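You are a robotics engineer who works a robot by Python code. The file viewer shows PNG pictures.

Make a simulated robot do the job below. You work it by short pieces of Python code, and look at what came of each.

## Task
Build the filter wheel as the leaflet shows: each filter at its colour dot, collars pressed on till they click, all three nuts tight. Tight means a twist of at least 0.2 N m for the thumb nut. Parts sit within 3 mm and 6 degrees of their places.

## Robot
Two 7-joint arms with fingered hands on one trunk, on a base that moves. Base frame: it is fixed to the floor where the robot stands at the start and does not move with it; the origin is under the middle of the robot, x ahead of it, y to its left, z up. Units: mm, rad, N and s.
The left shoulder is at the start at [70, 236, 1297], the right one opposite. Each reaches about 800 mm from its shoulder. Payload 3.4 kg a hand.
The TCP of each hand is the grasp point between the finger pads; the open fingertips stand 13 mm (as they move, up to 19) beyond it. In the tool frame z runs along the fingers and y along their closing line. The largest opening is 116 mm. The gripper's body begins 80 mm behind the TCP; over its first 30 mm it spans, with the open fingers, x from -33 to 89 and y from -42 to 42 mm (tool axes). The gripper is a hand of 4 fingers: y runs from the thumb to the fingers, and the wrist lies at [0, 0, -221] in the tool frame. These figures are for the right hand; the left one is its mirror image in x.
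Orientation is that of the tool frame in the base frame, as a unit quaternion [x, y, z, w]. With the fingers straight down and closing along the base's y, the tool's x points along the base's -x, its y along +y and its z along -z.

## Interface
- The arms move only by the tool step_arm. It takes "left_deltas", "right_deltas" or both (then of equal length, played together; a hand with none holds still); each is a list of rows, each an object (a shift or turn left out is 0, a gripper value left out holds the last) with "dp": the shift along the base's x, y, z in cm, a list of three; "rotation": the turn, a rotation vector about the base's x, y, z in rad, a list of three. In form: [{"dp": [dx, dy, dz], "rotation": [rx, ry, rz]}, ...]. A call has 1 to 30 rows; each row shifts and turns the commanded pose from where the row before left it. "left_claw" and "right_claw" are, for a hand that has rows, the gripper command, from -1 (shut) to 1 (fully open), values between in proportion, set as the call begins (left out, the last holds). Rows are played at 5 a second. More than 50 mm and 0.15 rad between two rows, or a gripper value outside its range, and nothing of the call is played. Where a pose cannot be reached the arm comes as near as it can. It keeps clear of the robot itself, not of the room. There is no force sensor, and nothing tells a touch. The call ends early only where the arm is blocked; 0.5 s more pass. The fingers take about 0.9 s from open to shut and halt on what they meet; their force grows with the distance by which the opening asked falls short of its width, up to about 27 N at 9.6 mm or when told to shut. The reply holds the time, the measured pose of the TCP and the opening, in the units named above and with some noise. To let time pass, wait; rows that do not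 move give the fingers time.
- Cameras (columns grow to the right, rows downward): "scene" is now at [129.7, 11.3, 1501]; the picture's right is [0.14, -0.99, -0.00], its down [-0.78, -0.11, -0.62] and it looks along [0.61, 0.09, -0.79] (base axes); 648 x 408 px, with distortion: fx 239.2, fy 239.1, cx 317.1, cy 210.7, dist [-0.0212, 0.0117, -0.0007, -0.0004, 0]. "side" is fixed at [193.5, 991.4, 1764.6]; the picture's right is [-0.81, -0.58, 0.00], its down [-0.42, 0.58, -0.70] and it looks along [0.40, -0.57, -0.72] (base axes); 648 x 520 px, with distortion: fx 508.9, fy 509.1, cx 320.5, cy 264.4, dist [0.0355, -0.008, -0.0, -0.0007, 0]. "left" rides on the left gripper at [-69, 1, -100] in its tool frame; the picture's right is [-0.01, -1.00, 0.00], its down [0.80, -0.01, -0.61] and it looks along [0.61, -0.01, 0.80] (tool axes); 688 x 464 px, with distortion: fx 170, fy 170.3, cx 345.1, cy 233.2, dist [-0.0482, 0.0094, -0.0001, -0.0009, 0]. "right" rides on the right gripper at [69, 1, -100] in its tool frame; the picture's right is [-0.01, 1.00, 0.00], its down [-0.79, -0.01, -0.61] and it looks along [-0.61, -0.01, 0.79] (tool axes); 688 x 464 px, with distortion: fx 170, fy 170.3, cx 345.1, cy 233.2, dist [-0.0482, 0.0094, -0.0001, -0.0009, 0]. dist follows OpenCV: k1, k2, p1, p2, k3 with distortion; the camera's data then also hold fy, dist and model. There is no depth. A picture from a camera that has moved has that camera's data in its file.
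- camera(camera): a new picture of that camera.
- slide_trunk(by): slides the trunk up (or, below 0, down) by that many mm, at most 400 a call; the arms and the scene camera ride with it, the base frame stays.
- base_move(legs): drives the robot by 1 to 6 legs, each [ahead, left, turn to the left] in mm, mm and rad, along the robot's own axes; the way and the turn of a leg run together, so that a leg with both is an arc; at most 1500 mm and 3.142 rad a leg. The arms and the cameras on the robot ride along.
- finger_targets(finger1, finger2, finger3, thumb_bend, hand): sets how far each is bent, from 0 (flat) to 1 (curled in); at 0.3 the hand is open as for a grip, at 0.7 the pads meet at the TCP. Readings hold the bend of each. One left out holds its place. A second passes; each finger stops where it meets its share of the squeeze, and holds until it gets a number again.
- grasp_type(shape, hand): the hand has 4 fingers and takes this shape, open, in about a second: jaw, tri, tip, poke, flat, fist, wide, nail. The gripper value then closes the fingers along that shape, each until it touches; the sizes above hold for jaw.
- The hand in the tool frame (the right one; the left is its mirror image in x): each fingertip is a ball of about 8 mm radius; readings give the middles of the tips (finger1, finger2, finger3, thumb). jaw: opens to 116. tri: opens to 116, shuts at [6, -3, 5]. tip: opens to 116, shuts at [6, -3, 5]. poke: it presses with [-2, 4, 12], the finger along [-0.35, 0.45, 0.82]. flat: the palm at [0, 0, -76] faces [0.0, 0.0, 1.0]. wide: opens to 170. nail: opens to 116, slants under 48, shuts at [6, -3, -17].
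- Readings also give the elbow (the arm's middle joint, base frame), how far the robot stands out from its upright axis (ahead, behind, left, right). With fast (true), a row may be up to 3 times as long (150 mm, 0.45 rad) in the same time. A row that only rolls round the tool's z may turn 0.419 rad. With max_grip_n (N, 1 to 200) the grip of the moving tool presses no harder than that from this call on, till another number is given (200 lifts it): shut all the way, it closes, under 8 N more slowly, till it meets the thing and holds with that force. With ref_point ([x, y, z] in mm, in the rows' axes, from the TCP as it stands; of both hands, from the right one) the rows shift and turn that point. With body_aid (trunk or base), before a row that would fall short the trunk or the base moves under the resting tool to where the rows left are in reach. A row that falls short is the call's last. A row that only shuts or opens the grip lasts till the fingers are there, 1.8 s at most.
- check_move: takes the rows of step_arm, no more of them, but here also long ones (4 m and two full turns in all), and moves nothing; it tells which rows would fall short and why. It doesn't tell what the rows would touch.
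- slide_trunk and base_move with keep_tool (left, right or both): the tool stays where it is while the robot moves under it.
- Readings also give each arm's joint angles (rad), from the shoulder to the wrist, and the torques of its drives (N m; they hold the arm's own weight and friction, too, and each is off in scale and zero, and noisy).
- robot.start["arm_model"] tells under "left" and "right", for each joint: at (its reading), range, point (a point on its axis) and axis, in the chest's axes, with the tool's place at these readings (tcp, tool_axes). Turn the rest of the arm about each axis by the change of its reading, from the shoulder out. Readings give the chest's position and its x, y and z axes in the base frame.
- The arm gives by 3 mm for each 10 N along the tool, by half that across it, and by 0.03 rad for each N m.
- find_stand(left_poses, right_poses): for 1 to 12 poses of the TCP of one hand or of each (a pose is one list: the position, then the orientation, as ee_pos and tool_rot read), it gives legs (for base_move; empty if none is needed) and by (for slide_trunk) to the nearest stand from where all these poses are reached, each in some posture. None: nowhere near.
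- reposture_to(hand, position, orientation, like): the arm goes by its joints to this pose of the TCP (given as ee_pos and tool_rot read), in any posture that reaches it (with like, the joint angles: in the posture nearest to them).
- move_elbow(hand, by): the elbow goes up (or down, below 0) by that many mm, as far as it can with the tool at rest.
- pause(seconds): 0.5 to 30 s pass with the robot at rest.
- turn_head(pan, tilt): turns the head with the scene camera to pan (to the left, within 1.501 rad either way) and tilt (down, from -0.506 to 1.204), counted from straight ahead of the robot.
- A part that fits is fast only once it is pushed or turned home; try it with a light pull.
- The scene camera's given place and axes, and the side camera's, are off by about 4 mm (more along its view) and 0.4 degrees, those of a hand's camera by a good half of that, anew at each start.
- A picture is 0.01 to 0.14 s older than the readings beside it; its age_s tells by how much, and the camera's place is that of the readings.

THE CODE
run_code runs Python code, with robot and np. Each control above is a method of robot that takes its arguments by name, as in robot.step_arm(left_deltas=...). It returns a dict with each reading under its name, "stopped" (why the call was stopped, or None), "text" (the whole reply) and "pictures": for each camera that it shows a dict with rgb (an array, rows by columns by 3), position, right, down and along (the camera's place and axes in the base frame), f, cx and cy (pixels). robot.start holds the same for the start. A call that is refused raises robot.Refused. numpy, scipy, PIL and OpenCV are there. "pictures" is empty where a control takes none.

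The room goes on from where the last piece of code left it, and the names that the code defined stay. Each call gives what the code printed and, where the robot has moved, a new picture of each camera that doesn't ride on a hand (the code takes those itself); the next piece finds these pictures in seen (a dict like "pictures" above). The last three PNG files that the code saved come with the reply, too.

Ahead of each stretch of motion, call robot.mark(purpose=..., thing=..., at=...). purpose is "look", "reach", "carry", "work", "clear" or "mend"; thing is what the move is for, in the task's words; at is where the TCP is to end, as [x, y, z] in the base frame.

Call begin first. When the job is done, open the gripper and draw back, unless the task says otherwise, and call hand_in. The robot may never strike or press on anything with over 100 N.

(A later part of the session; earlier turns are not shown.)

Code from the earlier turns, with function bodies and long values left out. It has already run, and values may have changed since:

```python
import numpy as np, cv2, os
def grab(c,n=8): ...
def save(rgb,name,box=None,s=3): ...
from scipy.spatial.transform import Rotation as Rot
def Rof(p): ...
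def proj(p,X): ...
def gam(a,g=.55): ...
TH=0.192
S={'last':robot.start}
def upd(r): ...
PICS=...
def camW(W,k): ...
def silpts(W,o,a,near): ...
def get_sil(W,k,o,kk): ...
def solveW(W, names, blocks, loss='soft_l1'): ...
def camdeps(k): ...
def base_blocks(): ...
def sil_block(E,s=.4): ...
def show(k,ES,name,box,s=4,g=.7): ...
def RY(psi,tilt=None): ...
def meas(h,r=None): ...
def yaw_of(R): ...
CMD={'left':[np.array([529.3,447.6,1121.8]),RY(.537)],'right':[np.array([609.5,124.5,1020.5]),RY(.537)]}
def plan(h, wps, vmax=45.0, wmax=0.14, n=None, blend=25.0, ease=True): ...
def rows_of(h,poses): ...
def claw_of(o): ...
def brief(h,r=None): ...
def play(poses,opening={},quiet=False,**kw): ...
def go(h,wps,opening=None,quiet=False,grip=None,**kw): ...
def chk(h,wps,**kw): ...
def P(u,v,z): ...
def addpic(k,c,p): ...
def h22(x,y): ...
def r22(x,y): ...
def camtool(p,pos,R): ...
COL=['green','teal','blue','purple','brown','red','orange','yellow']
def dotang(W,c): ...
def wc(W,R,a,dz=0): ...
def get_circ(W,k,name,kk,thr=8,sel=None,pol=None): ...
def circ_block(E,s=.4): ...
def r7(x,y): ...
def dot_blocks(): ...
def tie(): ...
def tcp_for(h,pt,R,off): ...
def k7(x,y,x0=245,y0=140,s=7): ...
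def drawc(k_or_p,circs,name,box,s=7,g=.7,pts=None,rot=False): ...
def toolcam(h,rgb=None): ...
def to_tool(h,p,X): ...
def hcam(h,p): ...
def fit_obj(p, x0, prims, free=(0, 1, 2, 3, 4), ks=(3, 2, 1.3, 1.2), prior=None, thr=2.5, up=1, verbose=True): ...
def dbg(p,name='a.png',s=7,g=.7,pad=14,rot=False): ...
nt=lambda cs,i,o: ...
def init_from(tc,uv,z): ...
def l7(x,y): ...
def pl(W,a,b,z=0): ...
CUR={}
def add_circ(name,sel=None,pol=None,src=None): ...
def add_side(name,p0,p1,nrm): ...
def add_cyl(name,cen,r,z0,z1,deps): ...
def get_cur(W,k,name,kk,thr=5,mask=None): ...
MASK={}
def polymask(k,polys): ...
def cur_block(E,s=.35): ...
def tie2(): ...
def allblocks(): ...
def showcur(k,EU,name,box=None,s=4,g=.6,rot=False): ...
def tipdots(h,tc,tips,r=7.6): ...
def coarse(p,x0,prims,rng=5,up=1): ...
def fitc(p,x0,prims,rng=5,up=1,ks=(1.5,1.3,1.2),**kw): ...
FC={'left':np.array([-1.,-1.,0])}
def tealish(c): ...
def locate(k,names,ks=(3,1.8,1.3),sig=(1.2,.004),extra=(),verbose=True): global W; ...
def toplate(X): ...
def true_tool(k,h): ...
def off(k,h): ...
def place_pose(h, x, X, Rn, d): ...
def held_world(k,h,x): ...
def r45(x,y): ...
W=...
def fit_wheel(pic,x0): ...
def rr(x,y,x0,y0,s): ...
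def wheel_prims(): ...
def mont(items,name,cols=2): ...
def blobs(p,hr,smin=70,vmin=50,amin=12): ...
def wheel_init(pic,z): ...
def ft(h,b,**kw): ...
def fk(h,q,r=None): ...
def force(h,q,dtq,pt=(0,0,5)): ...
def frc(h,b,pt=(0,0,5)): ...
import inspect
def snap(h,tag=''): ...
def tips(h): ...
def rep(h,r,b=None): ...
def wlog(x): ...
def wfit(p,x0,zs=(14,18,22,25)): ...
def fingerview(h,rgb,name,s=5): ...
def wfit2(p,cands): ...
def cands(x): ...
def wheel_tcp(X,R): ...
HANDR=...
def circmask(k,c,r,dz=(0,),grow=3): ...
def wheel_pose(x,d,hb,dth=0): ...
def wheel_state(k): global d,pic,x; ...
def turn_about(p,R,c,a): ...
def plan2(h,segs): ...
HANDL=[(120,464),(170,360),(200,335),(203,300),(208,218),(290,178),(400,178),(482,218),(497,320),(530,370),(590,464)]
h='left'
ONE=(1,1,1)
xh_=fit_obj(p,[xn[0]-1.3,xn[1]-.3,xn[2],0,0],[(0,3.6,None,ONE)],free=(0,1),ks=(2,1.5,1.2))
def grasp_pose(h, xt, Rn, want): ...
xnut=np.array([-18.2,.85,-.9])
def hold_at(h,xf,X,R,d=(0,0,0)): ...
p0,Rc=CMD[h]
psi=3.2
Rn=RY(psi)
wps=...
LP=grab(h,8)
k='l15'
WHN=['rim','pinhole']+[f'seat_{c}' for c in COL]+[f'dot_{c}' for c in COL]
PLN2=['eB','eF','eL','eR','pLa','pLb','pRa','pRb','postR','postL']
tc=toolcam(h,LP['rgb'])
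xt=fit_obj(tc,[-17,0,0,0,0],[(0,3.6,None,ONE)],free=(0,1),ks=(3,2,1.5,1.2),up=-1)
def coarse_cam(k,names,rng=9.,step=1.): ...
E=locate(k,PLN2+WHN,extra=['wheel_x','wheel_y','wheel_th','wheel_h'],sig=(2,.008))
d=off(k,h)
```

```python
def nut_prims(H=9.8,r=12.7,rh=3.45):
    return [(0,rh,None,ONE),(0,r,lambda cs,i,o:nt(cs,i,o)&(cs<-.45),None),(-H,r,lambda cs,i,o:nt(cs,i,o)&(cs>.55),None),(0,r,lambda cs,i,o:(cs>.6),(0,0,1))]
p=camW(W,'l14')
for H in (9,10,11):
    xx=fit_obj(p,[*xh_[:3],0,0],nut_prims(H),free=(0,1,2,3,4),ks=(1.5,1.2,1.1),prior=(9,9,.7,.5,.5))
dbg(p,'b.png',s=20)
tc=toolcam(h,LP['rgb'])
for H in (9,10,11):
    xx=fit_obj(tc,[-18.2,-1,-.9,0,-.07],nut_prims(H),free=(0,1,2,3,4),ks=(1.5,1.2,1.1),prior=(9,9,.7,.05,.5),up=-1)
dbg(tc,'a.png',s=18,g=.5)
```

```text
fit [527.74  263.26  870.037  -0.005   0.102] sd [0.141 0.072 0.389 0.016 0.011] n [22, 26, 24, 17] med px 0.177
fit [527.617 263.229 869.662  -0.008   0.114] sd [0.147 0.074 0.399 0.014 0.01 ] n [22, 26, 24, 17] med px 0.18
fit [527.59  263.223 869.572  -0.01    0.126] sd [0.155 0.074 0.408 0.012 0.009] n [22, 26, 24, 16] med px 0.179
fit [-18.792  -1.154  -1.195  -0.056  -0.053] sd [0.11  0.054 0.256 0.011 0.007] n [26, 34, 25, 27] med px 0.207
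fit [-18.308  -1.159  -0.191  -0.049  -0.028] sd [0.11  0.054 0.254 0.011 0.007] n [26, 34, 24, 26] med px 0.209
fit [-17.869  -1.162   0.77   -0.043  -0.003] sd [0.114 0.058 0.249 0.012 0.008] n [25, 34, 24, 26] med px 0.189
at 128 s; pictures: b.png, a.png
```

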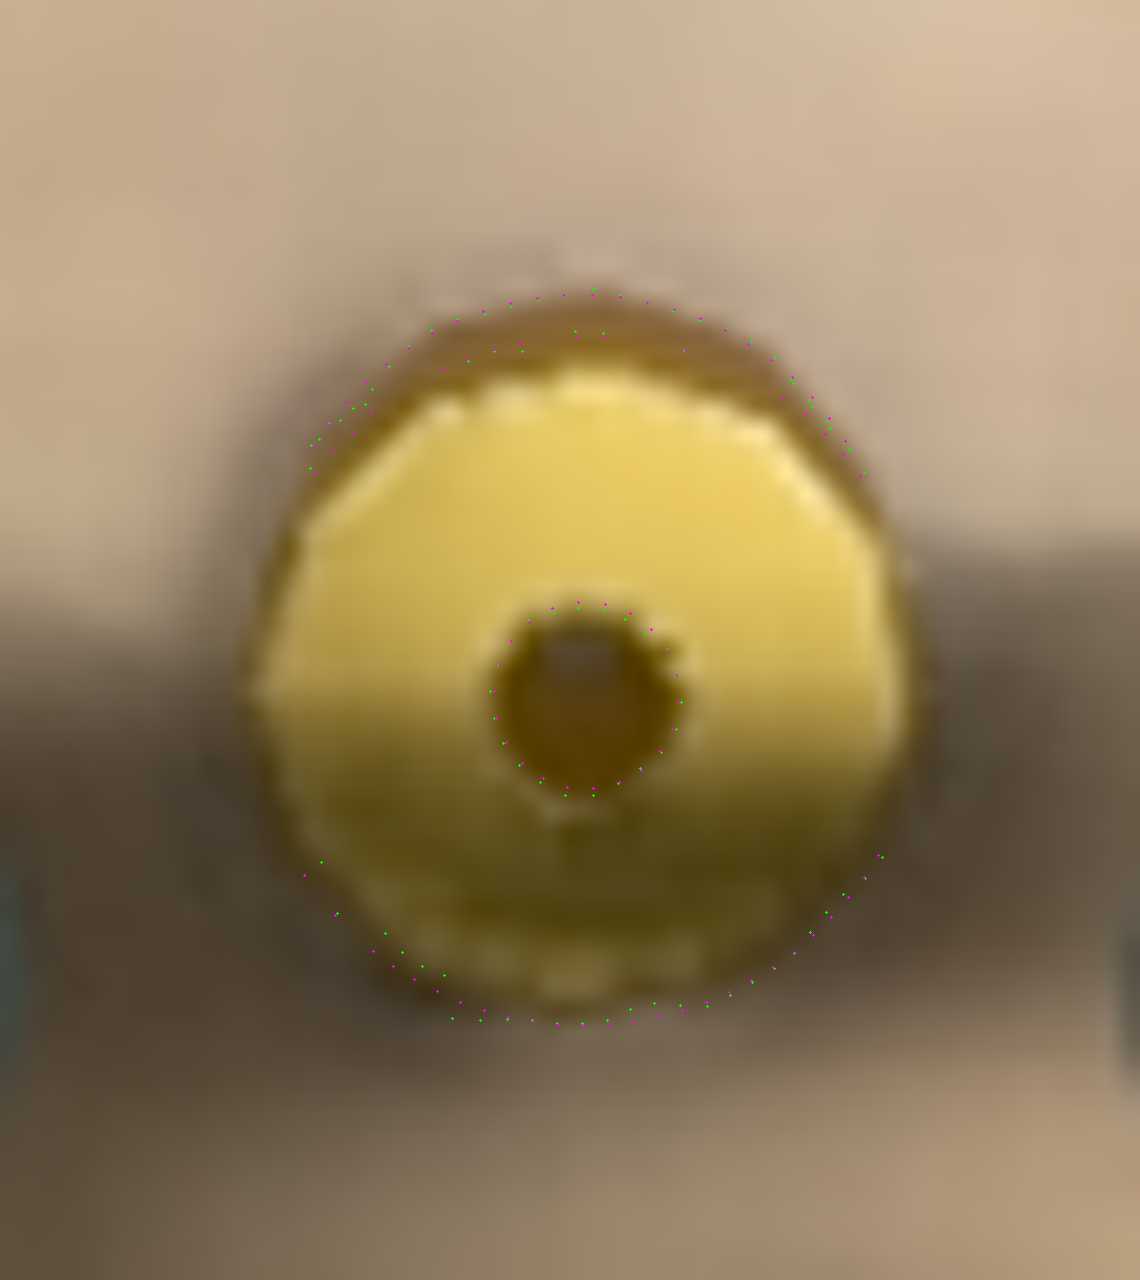

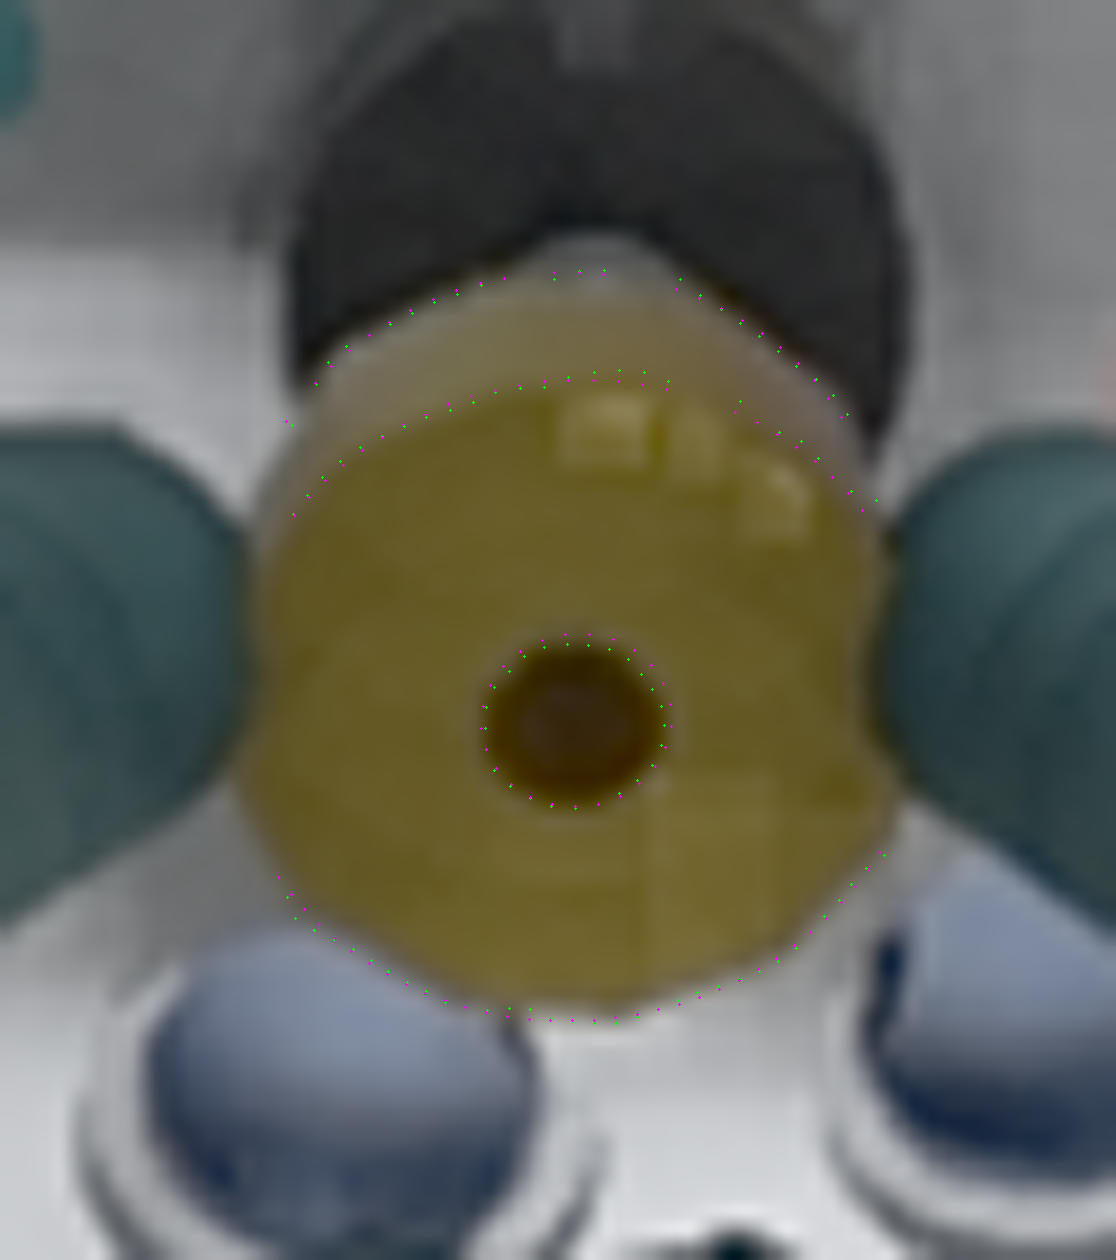

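```python
xn=np.array([-18.5,-1.2,-.6,-.02,-.09]);Rn=RY(3.2)
X,ax=held_world(k,h,xn);print(toplate(X),ax)
SP=lambda z:pl(W,-.4,0,z)
ps=[place_pose(h,xn,SP(z),Rn,d) for z in (72.5,70.5,68.5,66)]
r=play({h:ps})
def look(k,h,extra_mask=(),names=None,coarse_=True,n=6,show=None,rng=7):
    global d,LPIC
    LPIC=grab(h,n);addpic(k,h,LPIC);polymask(k,[HANDL if h=='left' else HANDR]+list(extra_mask))
    names=names or PLN2+WHN
    if coarse_: coarse_cam(k,names,rng)
    E=locate(k,names,sig=(2,.008))
    if show: showcur(k,E,show,s=3)
    d=off(k,h);return E
NM=[[(322,168),(372,168),(372,220),(322,220)]]
look('l16',h,NM)
tc=toolcam(h,LPIC['rgb'])
xx=fit_obj(tc,xn,nut_prims(9.8),free=(0,1,2,3,4),ks=(2,1.5,1.1),prior=(9,9,.7,.05,.5),up=-1);dbg(tc,'a.png',s=18,g=.5)
X,ax=held_world('l16',h,xx);print(toplate(X),ax)
```

```text
[ 2.92245084 -1.45232581 74.22075231] [0.09341847 0.02521086 0.99530769]
left t 129.5 pos [625.   58.7 930.2] err [-2.6 -1.4 -0.1] rerr [ 0.001  0.003 -0.004] yaw -3.087 open 11.5 
  q [1.393, -0.316, -1.562, 1.236, -1.841, 1.55, 2.641] tq [11.25, -1.43, 4.84, 0.85, -0.14, -0.12, 0.0] 
  elbow [418.3, 295.7, 1155.8] tips [[-19.2, 18.9, 3.8], [19.0, 6.7, 4.5], [18.4, -5.4, 5.7], [-18.8, -17.7, 4.6]] [0.62, 0.71, 0.71, 0.63]
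l16 n [-0.1874  1.0134 -0.9335 -0.0004  0.0005  0.0012] sd [0.0697 0.0708 0.0505 0.0006 0.0003 0.0003] pts 523 rms 0.176
 tool in plate [16.48 -1.89 67.28] true-cmd [ 1.97 -1.38 -0.26] rot [ 0.0004  0.003  -0.002 ]
fit [-18.283  -1.014   0.018  -0.046  -0.036] sd [0.093 0.052 0.215 0.01  0.007] n [26, 34, 27, 27] med px 0.148
[-0.56083616  0.54538666 65.75488719] [-0.05212412  0.02296883  0.99837644]
at 129 s; pictures: scene, side, a.png
```

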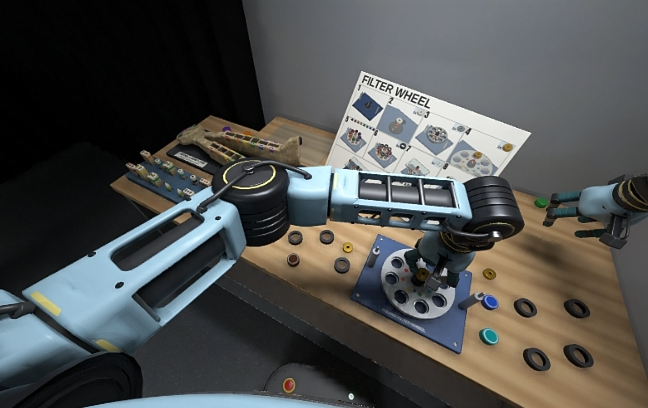

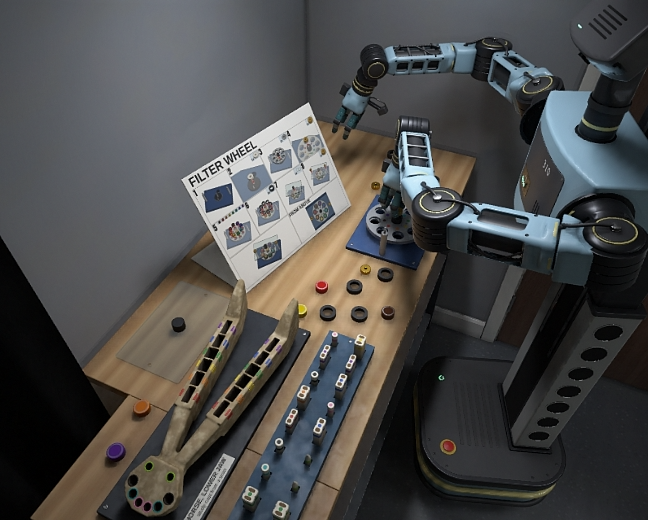

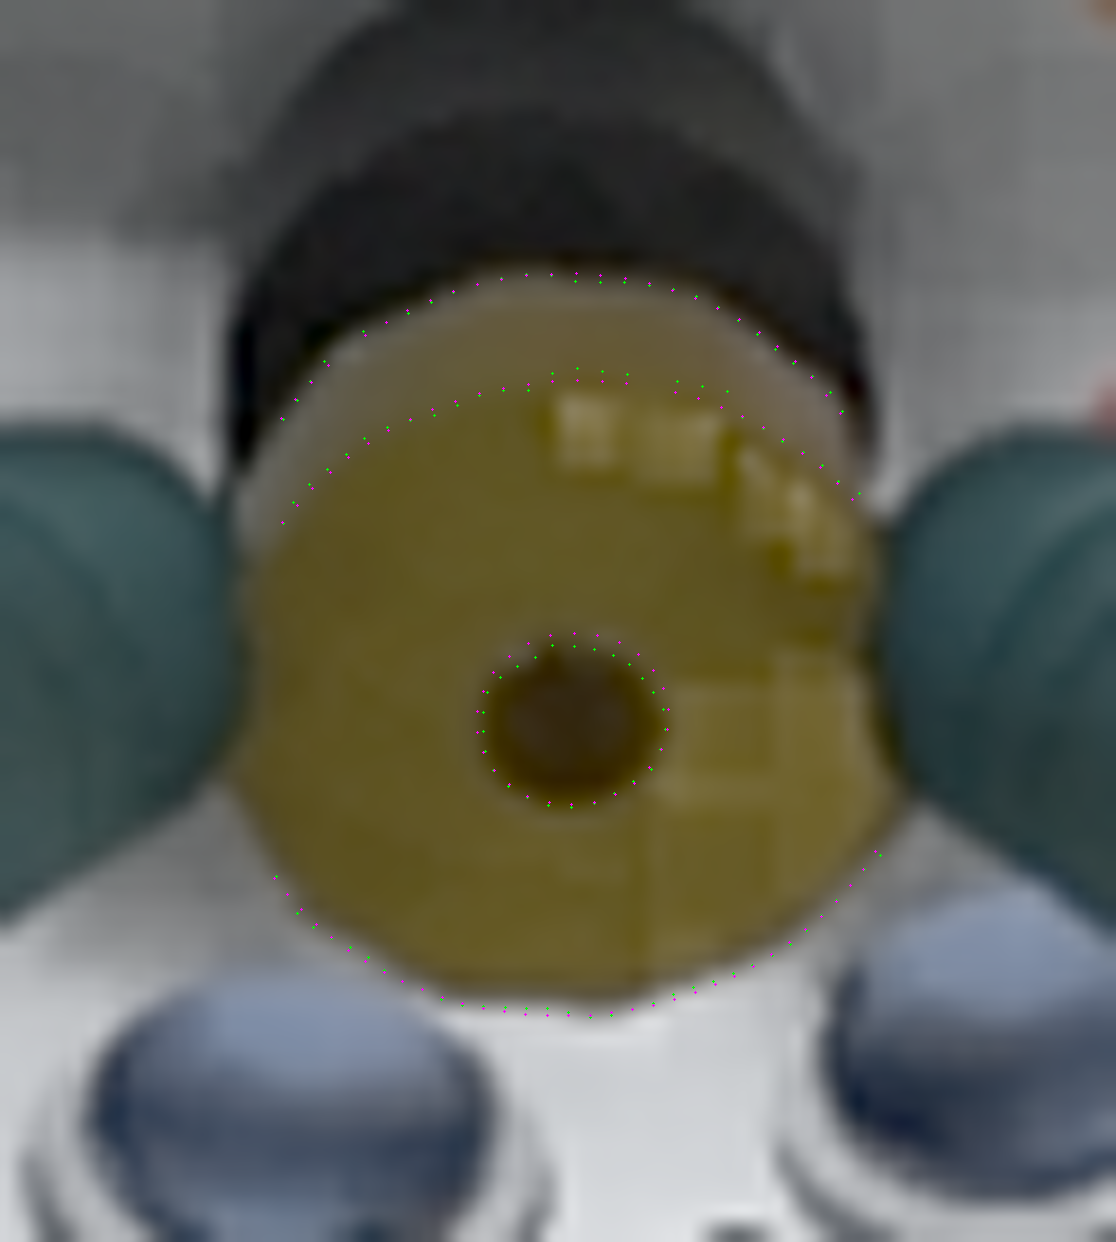

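```python
xn=np.array([-18.35,-1.05,-.2,-.02,-.07])
ps=[place_pose(h,xn,SP(z),Rn,d) for z in (64.3,62.8)]
b0=np.array(S['last'][h+'_joint torques'])
r=play({h:ps});rep(h,r,b0)
look('l17',h,NM)
tc=toolcam(h,LPIC['rgb'])
xx=fit_obj(tc,xn,nut_prims(9.8),free=(0,1,2,3,4),ks=(2,1.5,1.1),prior=(9,9,1.5,.05,.5),up=-1);dbg(tc,'a.png',s=14,g=.5)
X,ax=held_world('l17',h,xx);print(toplate(X),ax)
```

```text
left t 130.2 pos [626.4  59.5 926. ] err [-1.5 -0.1 -0.8] rerr [ 0.002  0.001 -0.004] yaw -3.087 open 11.4 
  q [1.386, -0.33, -1.564, 1.201, -1.831, 1.553, 2.62] tq [11.88, -1.25, 5.35, 0.41, -0.33, -0.27, -0.02] 
  elbow [420.9, 292.1, 1153.9] tips [[-19.2, 18.9, 3.8], [19.0, 6.7, 4.5], [18.4, -5.4, 5.7], [-18.8, -17.7, 4.6]] [0.62, 0.71, 0.71, 0.63]
t 130.2 open 11.4 tips [[-19.2, 18.9, 3.8], [19.0, 6.7, 4.5], [18.4, -5.4, 5.7], [-18.8, -17.7, 4.6]] [0.62, 0.71, 0.71, 0.63] [-1.2 -0.1  1.1]
l17 n [ 0.0108  0.105   0.4928  0.0016  0.0003 -0.0005] sd [0.0661 0.0647 0.045  0.0005 0.0003 0.0002] pts 534 rms 0.18
 tool in plate [16.81 -2.26 63.13] true-cmd [ 2.   -1.18 -0.94] rot [ 0.0006  0.0039 -0.0029]
fit [-18.628  -1.011  -0.181  -0.06   -0.073] sd [0.114 0.064 0.273 0.013 0.008] n [26, 33, 28, 21] med px 0.23
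[-0.61208788  0.24005969 62.14466992] [0.00437305 0.03908958 0.99922614]
at 130 s; pictures: scene, side, a.png
```

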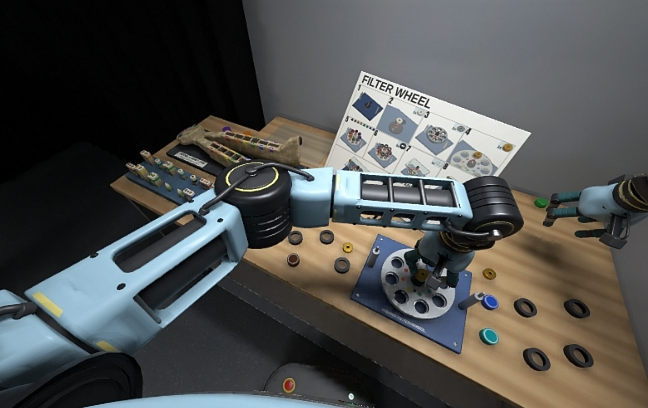

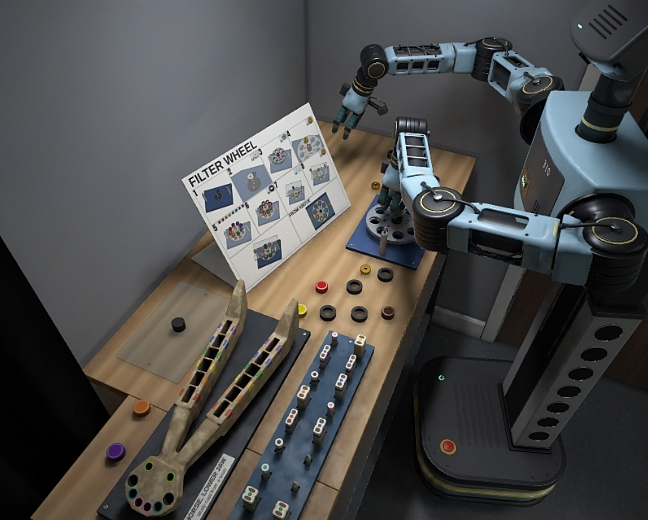

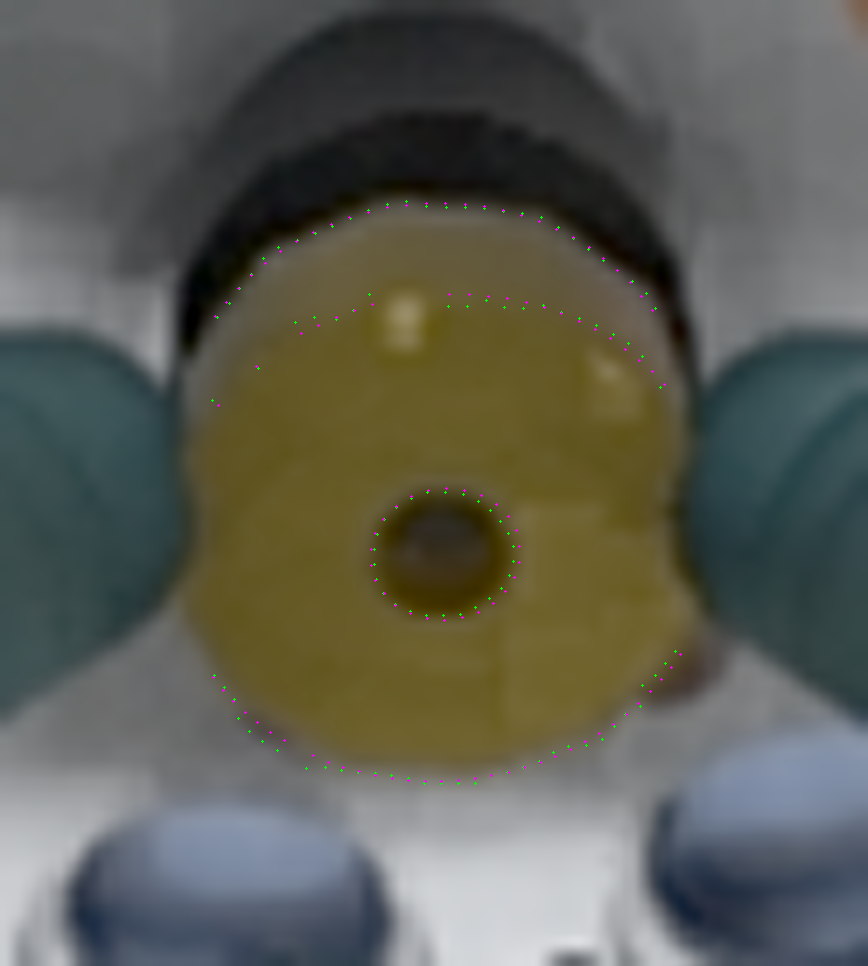

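```python
p0,Rc=CMD[h]
r=play({h:[(p0+[0,0,-2],Rc),(p0+[0,0,-4.5],Rc)]});rep(h,r,b0)
def nut_state(k,x0):
    global xx
    look(k,h,NM,rng=4)
    tc=toolcam(h,LPIC['rgb'])
    xx=fit_obj(tc,x0,nut_prims(9.8),free=(0,1,2,3,4),ks=(2.5,1.5,1.1),prior=(9,9,1.5,.05,.5),up=-1);dbg(tc,'a.png',s=14,g=.5)
    X,ax=held_world(k,h,xx);print('nut top',toplate(X).round(2),ax.round(3))
    # height from the bore's direction, with the nut on the stud's axis
    p=camW(W,k);xh=fit_obj(p,[*X,0,0],[(0,3.45,None,ONE)],free=(0,1),ks=(2,1.3),verbose=False);dv=xh[:3]-p['position'];c=AXIS[:2]-p['position'][:2]
    s=(c@dv[:2])/(dv[:2]@dv[:2]);print('  height on axis',toplate(p['position']+s*dv).round(2))
AXIS=SP(0)
nut_state('l18',xn)
```

```text
left t 130.9 pos [626.8  58.3 924.4] err [-1.1 -1.3  2.1] rerr [ 0.     0.003 -0.004] yaw -3.087 open 11.5 
  q [1.382, -0.332, -1.566, 1.196, -1.831, 1.55, 2.618] tq [9.56, -2.14, 3.35, 0.45, -0.06, -0.34, 0.0] 
  elbow [420.9, 292.1, 1153.9] tips [[-19.2, 18.9, 3.8], [19.0, 6.7, 4.5], [18.4, -5.4, 5.7], [-18.8, -17.7, 4.6]] [0.63, 0.71, 0.71, 0.63]
t 130.9 open 11.5 tips [[-19.2, 18.9, 3.8], [19.0, 6.7, 4.5], [18.4, -5.4, 5.7], [-18.8, -17.7, 4.6]] [0.63, 0.71, 0.71, 0.63] [-0.1 -1.2 -5.6]
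l18 n [-0.1009  0.828   0.0234  0.0022  0.0002 -0.001 ] sd [0.065  0.064  0.0441 0.0005 0.0003 0.0002] pts 535 rms 0.181
 tool in plate [16.51 -2.42 61.47] true-cmd [ 1.73 -1.4   1.9 ] rot [ 0.0003  0.005  -0.0026]
fit [-18.557  -1.065  -1.677  -0.038  -0.018] sd [0.11  0.067 0.241 0.013 0.009] n [26, 31, 28, 22] med px 0.185
nut top [-0.94  0.1  62.01] [-0.048  0.014  0.999]
  height on axis [-0.39  0.17 61.85]
at 131 s; pictures: scene, side, a.png
```

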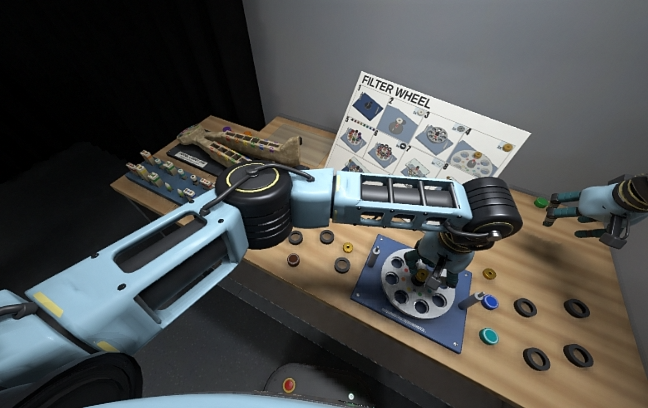

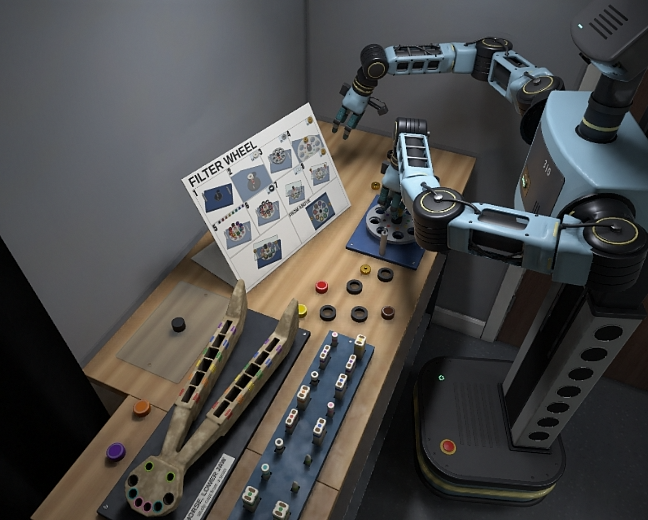

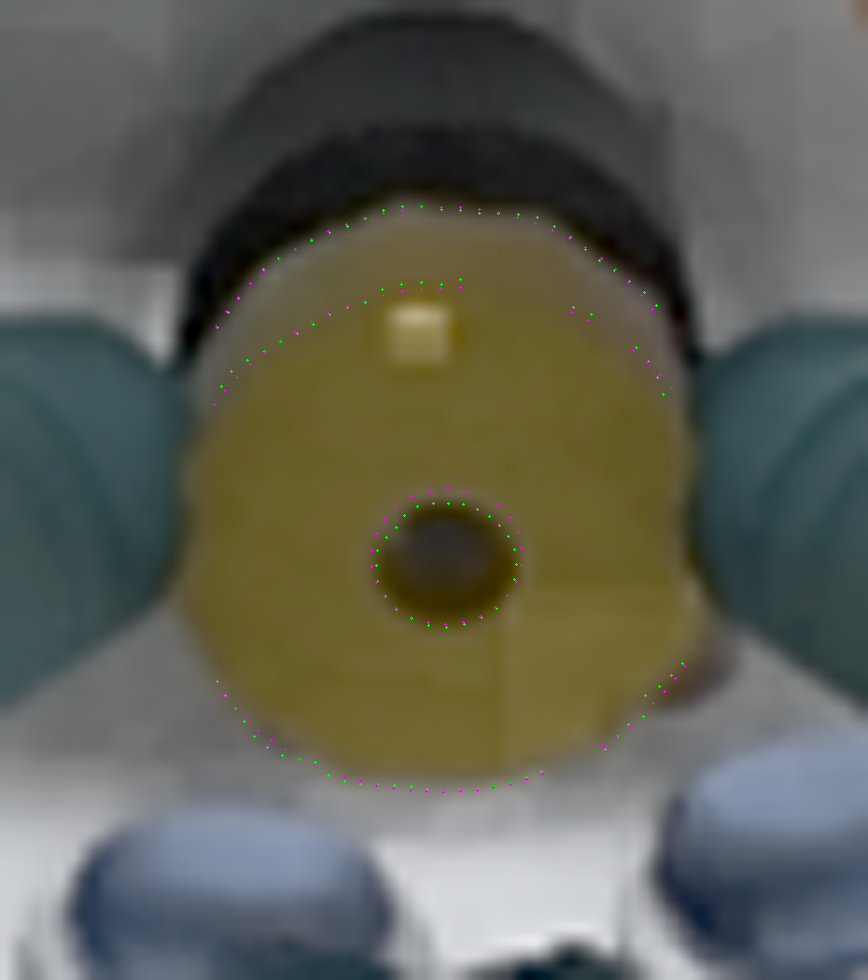

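```python
def dmod(h,psi,dl,ph):
    c,s=np.cos(psi),np.sin(psi);return np.array([dl[0]+c*ph[0]-s*ph[1],dl[1]+s*ph[0]+c*ph[1],0])
DL=np.array([.75,-.75]);PH=np.array([-1.1,.65])
print(dmod(h,3.2,DL,PH),dmod(h,TH,DL,PH))
xp=np.array([-17.9,0,4.2])
def orbit(h,c,psi,z,xp,dl,ph):
    R=RY(psi);return (np.array([c[0],c[1],z])-R.apply(xp)-dmod(h,psi,dl,ph),R)
p0,Rc=CMD[h];zp=(p0+Rc.apply(xp))[2]
psis=[3.12,3.0,2.8]+list(np.linspace(2.5,-1.7,15))+[-1.9,-2.0]
ps=[]
for i,q in enumerate(psis):
    pp,R=orbit(h,AXIS,q,zp+.7-1.8*i/len(psis),xp,DL,PH)
    if i==0:
        R=Rot.from_rotvec((Rc*RY(3.2).inv()).as_rotvec()*.4)*R;pp=np.array([*AXIS[:2],zp+.7])-R.apply(xp)-dmod(h,q,DL,PH)
    ps.append((pp,R))
print(robot.check_move(left_deltas=rows_of(h,ps))['text'][:300])
robot.mark(purpose='work',thing='thumb nut on the spindle',at=[float(v) for v in ps[-1][0]])
r=play({h:ps});rep(h,r,b0)
print([l for l in S['last']['text'].split('\n') if 'allow' in l])
nut_state('l19',[-18.5,-1,-.5,0,0]);save(gam(LPIC['rgb'],.7),'b.png',None,2)
```

```text
[ 1.88606745 -1.33468005  0.        ] [-0.45382165 -0.32184882  0.        ]
every row is in reach
left fingertips at the last pose, as now bent (base frame): [[627.0, 47.0, 915.0], [631.0, 87.0, 914.0], [621.0, 92.0, 914.0], [593.0, 63.0, 914.0]]
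Traceback (most recent call last):
  File "code99", line 18, in <module>
    r=play({h:ps});rep(h,r,b0)
  File "code11", line 48, in play
    r=upd(robot.step_arm(**a))
          ~~~~~~~~~~~~~~^^^^^
Refused: row 3 steps farther than a row can; nothing moved
at 131 s; pictures: scene, side
```

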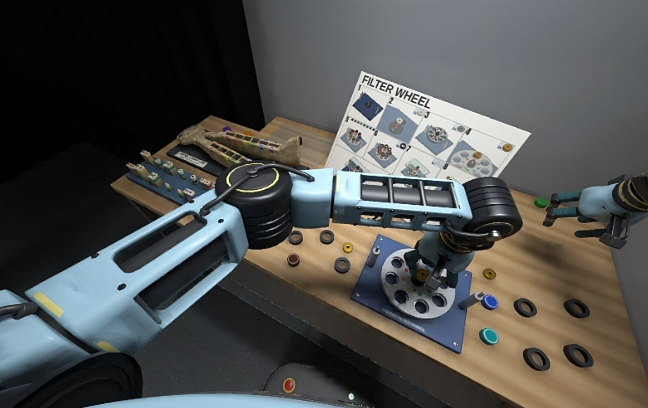

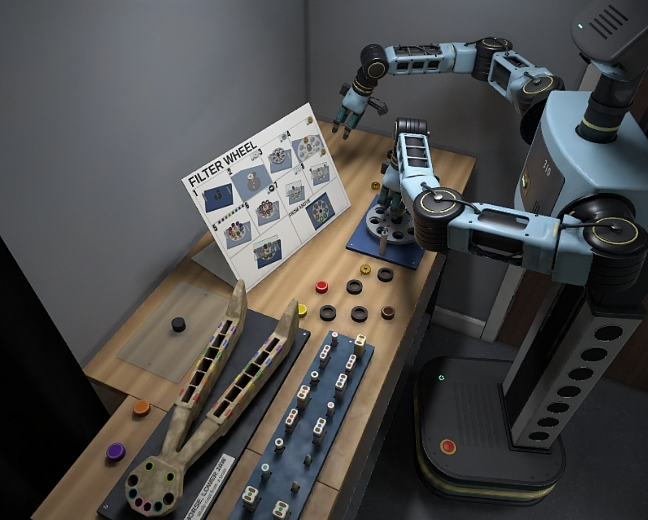

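```python
def play_ref(h,poses,xref,opening=None,quiet=False,**kw):
    p,R=CMD[h];ref=R.apply(xref);c=p+ref;rows=[]
    for q,Rq in poses:
        cq=q+Rq.apply(xref);dp=(cq-c)/10;rv=(Rq*R.inv()).as_rotvec();row={'rotation':[float(v) if abs(v)>1e-9 else 0. for v in rv]}
        if np.abs(dp).max()>1e-6: row['dp']=[float(v) for v in dp]
        rows.append(row);c,R=cq,Rq
    a={h+'_deltas':rows,'ref_point':[float(v) for v in ref]};a.update(kw)
    if opening is not None: a[h+'_claw']=claw_of(opening)
    r=upd(robot.step_arm(**a));CMD[h]=list(poses[-1])
    if r.get('stopped'): print(r['text'])
    if not quiet: brief(h)
    return r
xref=xp+RY(0).inv().apply([PH[0],PH[1],0]);C=np.array([AXIS[0]-DL[0],AXIS[1]-DL[1],zp]);print(xref)
def about(C,xref,psi,dz=0,R=None):
    R=R if R is not None else RY(psi);return (C+[0,0,dz]-R.apply(xref),R)
ps=[about(C,xref,3.12,.4,Rot.from_rotvec((Rc*RY(3.2).inv()).as_rotvec()*.4)*RY(3.12)),about(C,xref,3.0,.4)]
ps+=[about(C,xref,q,.4) for q in np.linspace(2.78,.6,9)]+[about(C,xref,.46,-.4)]+[about(C,xref,q,-.4) for q in list(np.linspace(.2,-1.8,8))+[-2.0]]
print(ps[0][0]-p0)
r=play_ref(h,ps,xref);rep(h,r,b0)
print([l for l in S['last']['text'].split('\n') if 'allow' in l])
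nut_state('l19',[-18.5,-1,-.5,0,0]);save(gam(LPIC['rgb'],.7),'b.png',None,2)
```

```text
[-16.8    0.65   4.2 ]
[ 0.61562933 -1.34004169 -0.37782195]
Traceback (most recent call last):
  File "code100", line 19, in <module>
    r=play_ref(h,ps,xref);rep(h,r,b0)
  File "code100", line 9, in play_ref
    r=upd(robot.step_arm(**a));CMD[h]=list(poses[-1])
          ~~~~~~~~~~~~~~^^^^^
Refused: row 3 steps farther than a row can; nothing moved
at 131 s; pictures: scene, side
```

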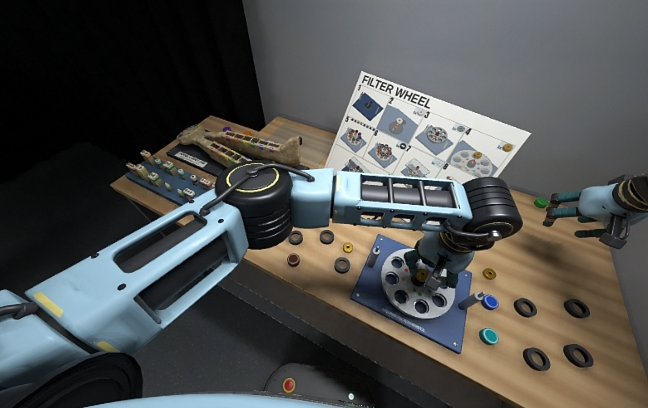

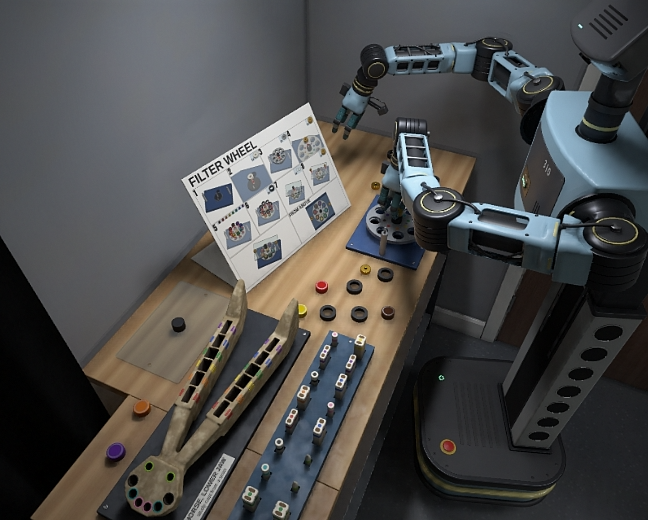

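```python
ps=[about(C,xref,3.12,.4,Rot.from_rotvec((Rc*RY(3.2).inv()).as_rotvec()*.4)*RY(3.12)),about(C,xref,3.0,.4)]
qs=np.linspace(3.0,3.0-28*.149,29)[1:]
ps+=[about(C,xref,q,.4-1.0*i/28) for i,q in enumerate(qs)]
r=play({h:ps});rep(h,r,b0)
print([l for l in S['last']['text'].split('\n') if 'allow' in l])
nut_state('l19',[-18.5,-1,-.5,0,0]);save(gam(LPIC['rgb'],.7),'b.png',None,2)
```

```text
left t 137.6 pos [604.3  71.2 921.7] err [-0.4 -2.   1.2] rerr [-0.006 -0.001 -0.005] yaw -1.177 open 11.0 
  q [1.484, -0.25, -1.665, 1.304, -1.634, 1.471, -1.724] tq [11.34, -0.04, 4.11, 0.28, 0.01, 0.37, -0.01] 
  elbow [418.1, 316.7, 1173.1] tips [[-19.2, 18.9, 3.8], [19.0, 6.7, 4.5], [18.4, -5.4, 5.7], [-18.6, -16.8, 4.1]] [0.62, 0.71, 0.71, 0.63]
t 137.6 open 11.0 tips [[-19.2, 18.9, 3.8], [19.0, 6.7, 4.5], [18.4, -5.4, 5.7], [-18.6, -16.8, 4.1]] [0.62, 0.71, 0.71, 0.63] [-2.3  0.6 -0.1]
["left joints allow a turn about the tool's z of: [1.222, -4.712]"]
l19 n [ 0.8394  0.7379 -0.2246  0.0047 -0.0029 -0.0021] sd [0.098  0.1396 0.1056 0.0012 0.0006 0.0005] pts 282 rms 0.15
 tool in plate [-4.53 15.95 58.77] true-cmd [ 0.7  -1.14  1.  ] rot [-0.0071 -0.0065 -0.0044]
fit [-17.867  -0.25   -2.561  -0.      0.034] sd [0.106 0.069 0.237 0.012 0.007] n [21, 33, 29, 18] med px 0.191
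nut top [-0.5  -0.42 61.49] [ 0.007 -0.025  1.   ]
  height on axis [-0.46 -0.01 60.63]
at 138 s; pictures: scene, side, a.png, b.png
```

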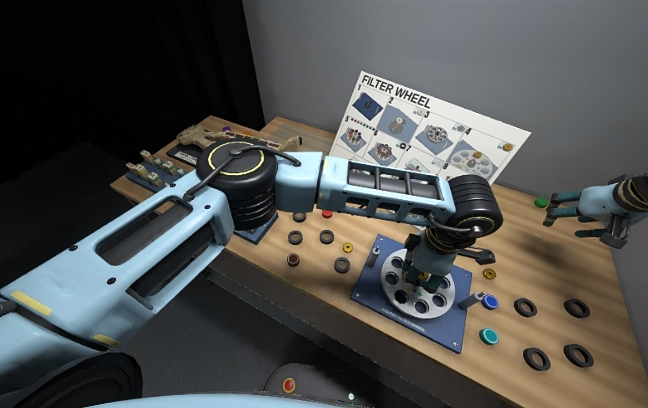

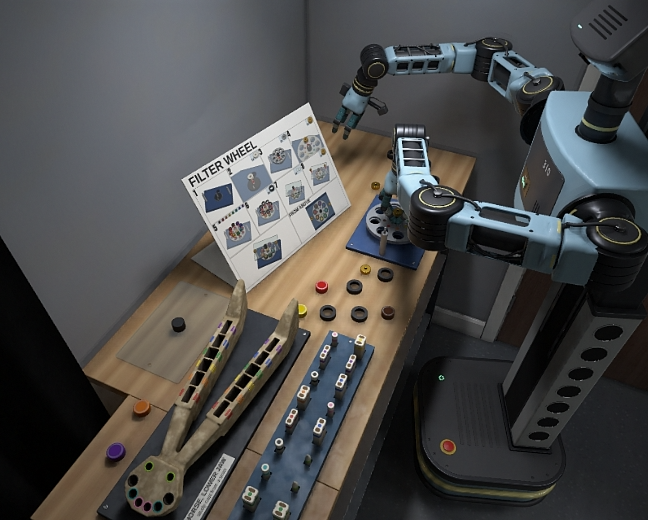

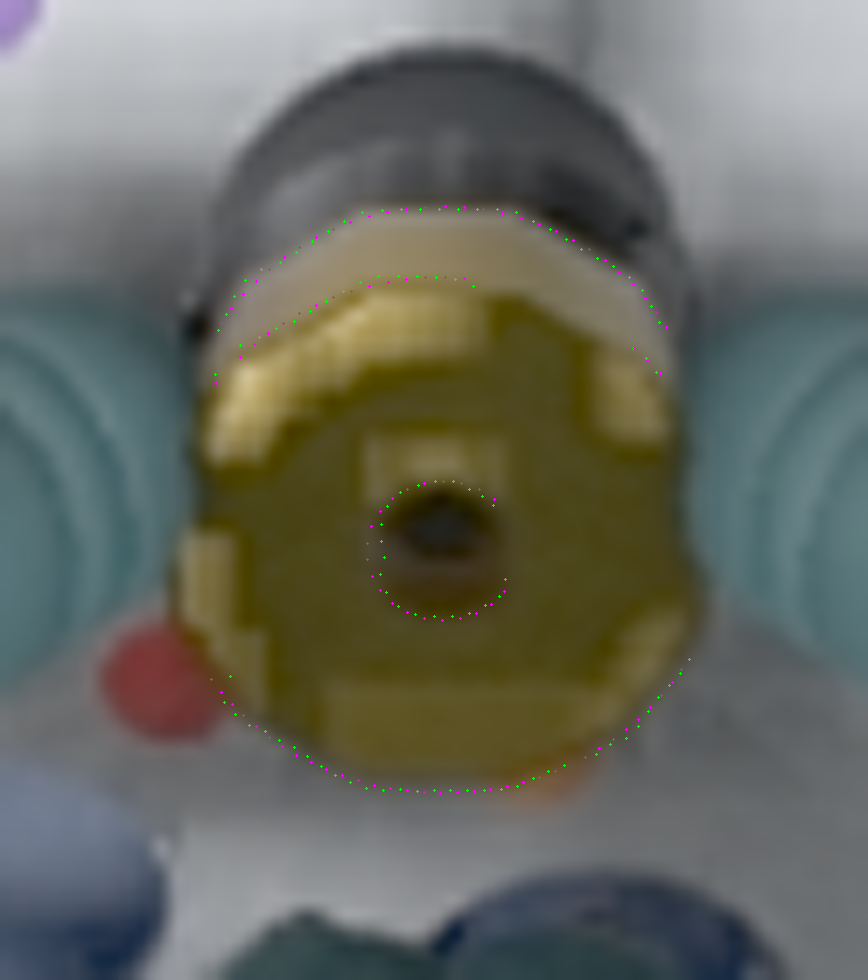

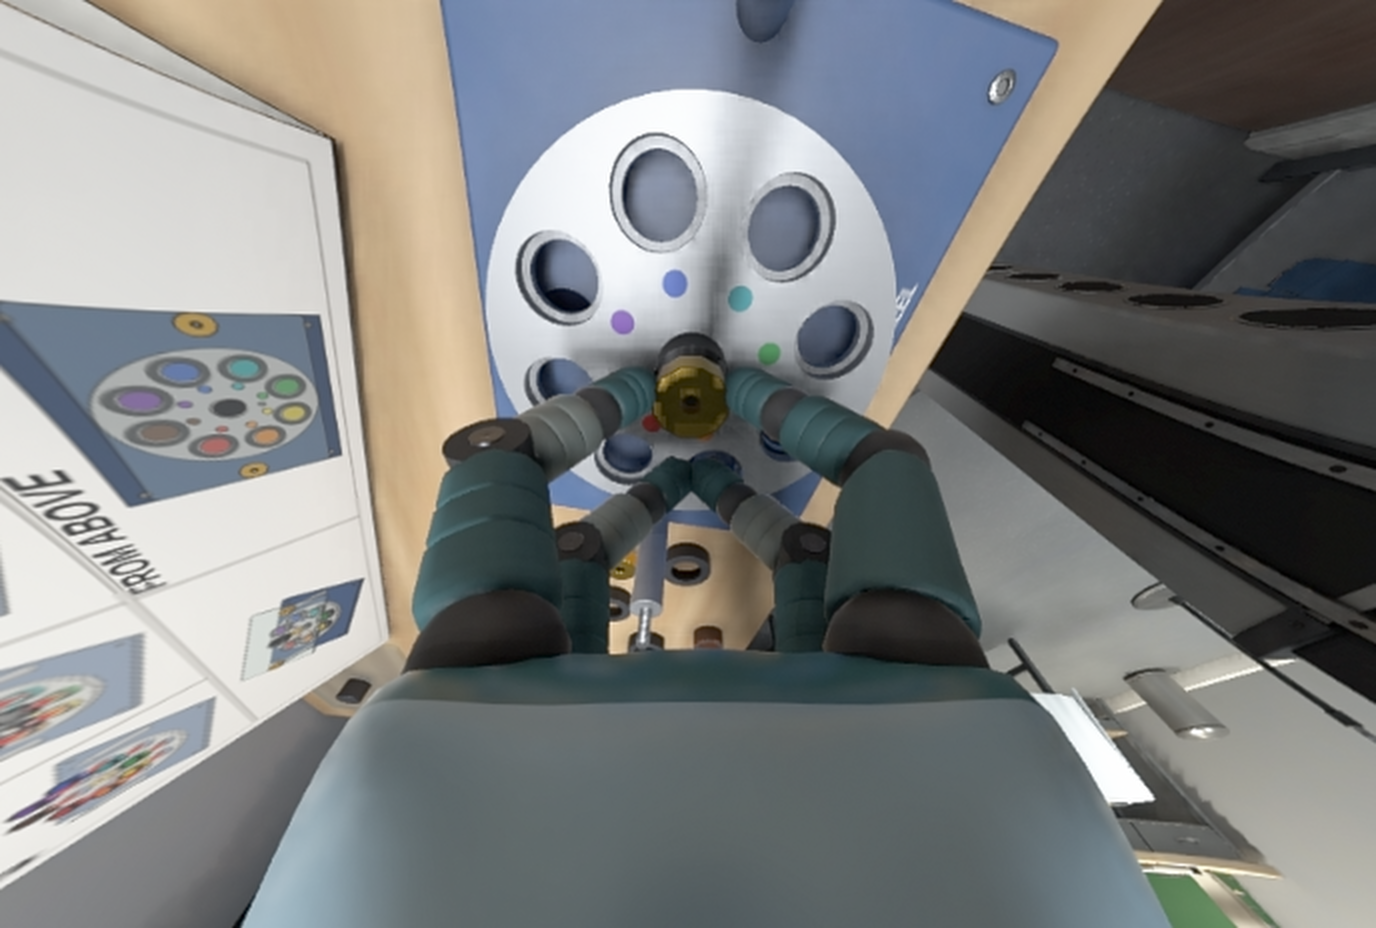

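```python
def ramp(a,b,step):
    n=int(np.ceil(abs(b-a)/step))+1;w=np.ones(n);w[0]=.55;w[-1]=.45;return a+(b-a)*np.cumsum(w)/w.sum()
q0=qs[-1];dz=-.6
r=play({h:[about(C,xref,q,dz) for q in ramp(q0,-2.28,.28)]},{},True,fast=True)
def cycle(dz0,dz1,qa=-2.28,qb=3.48,qe=-2.28,grip=8,op=15,hold=3,step=.3):
    r=play({h:[CMD[h]]+[about(C,xref,q,dz0) for q in ramp(qa,qb,.42)]},{h:35},True,fast=True)
    rep(h,r)
    qq=ramp(qb,qe,step)
    r=play({h:[about(C,xref,qb,dz0)]*hold+[about(C,xref,q,dz0+(dz1-dz0)*(i+1)/len(qq)) for i,q in enumerate(qq)]},{h:op},True,fast=True,max_grip_n=grip)
    brief(h);return r
r=cycle(2.4,1.0)
nut_state('l20',[-18.5,-1,-.5,0,0])
```

```text
t 144.0 open 36.4 tips [[-18.5, 25.7, 4.3], [19.2, 26.4, 5.4], [18.9, -25.9, 4.4], [-18.2, -26.1, 3.4]] [0.58, 0.58, 0.58, 0.57] 
left t 150.1 pos [622.4  70.5 923.4] err [ 0.1 -0.7  1.3] rerr [ 0.     0.004 -0.004] yaw -2.284 open 18.3 
  q [1.51, -0.307, -1.676, 1.185, -1.593, 1.468, -2.894] tq [10.91, -1.52, 4.43, 0.2, 0.09, -0.16, -0.05] 
  elbow [420.5, 303.5, 1175.8] tips [[-18.5, 17.9, 4.8], [18.9, 7.8, 0.3], [19.2, -5.6, 1.7], [-18.5, -16.6, 4.4]] [0.63, 0.71, 0.72, 0.63]
l20 n [-0.754   0.1956  0.947   0.0011 -0.0017  0.0008] sd [0.0774 0.0608 0.0421 0.0005 0.0003 0.0004] pts 494 rms 0.173
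 tool in plate [13.18 10.69 59.54] true-cmd [ 1.53 -0.79  0.21] rot [-0.0012  0.0027 -0.0018]
fit [-18.466  -0.752  -0.242   0.015   0.017] sd [0.094 0.054 0.219 0.01  0.006] n [26, 34, 28, 28] med px 0.157
nut top [-0.43 -0.26 59.83] [ 0.003 -0.022  1.   ]
  height on axis [-0.41  0.01 59.78]
at 150 s; pictures: scene, side, a.png
```

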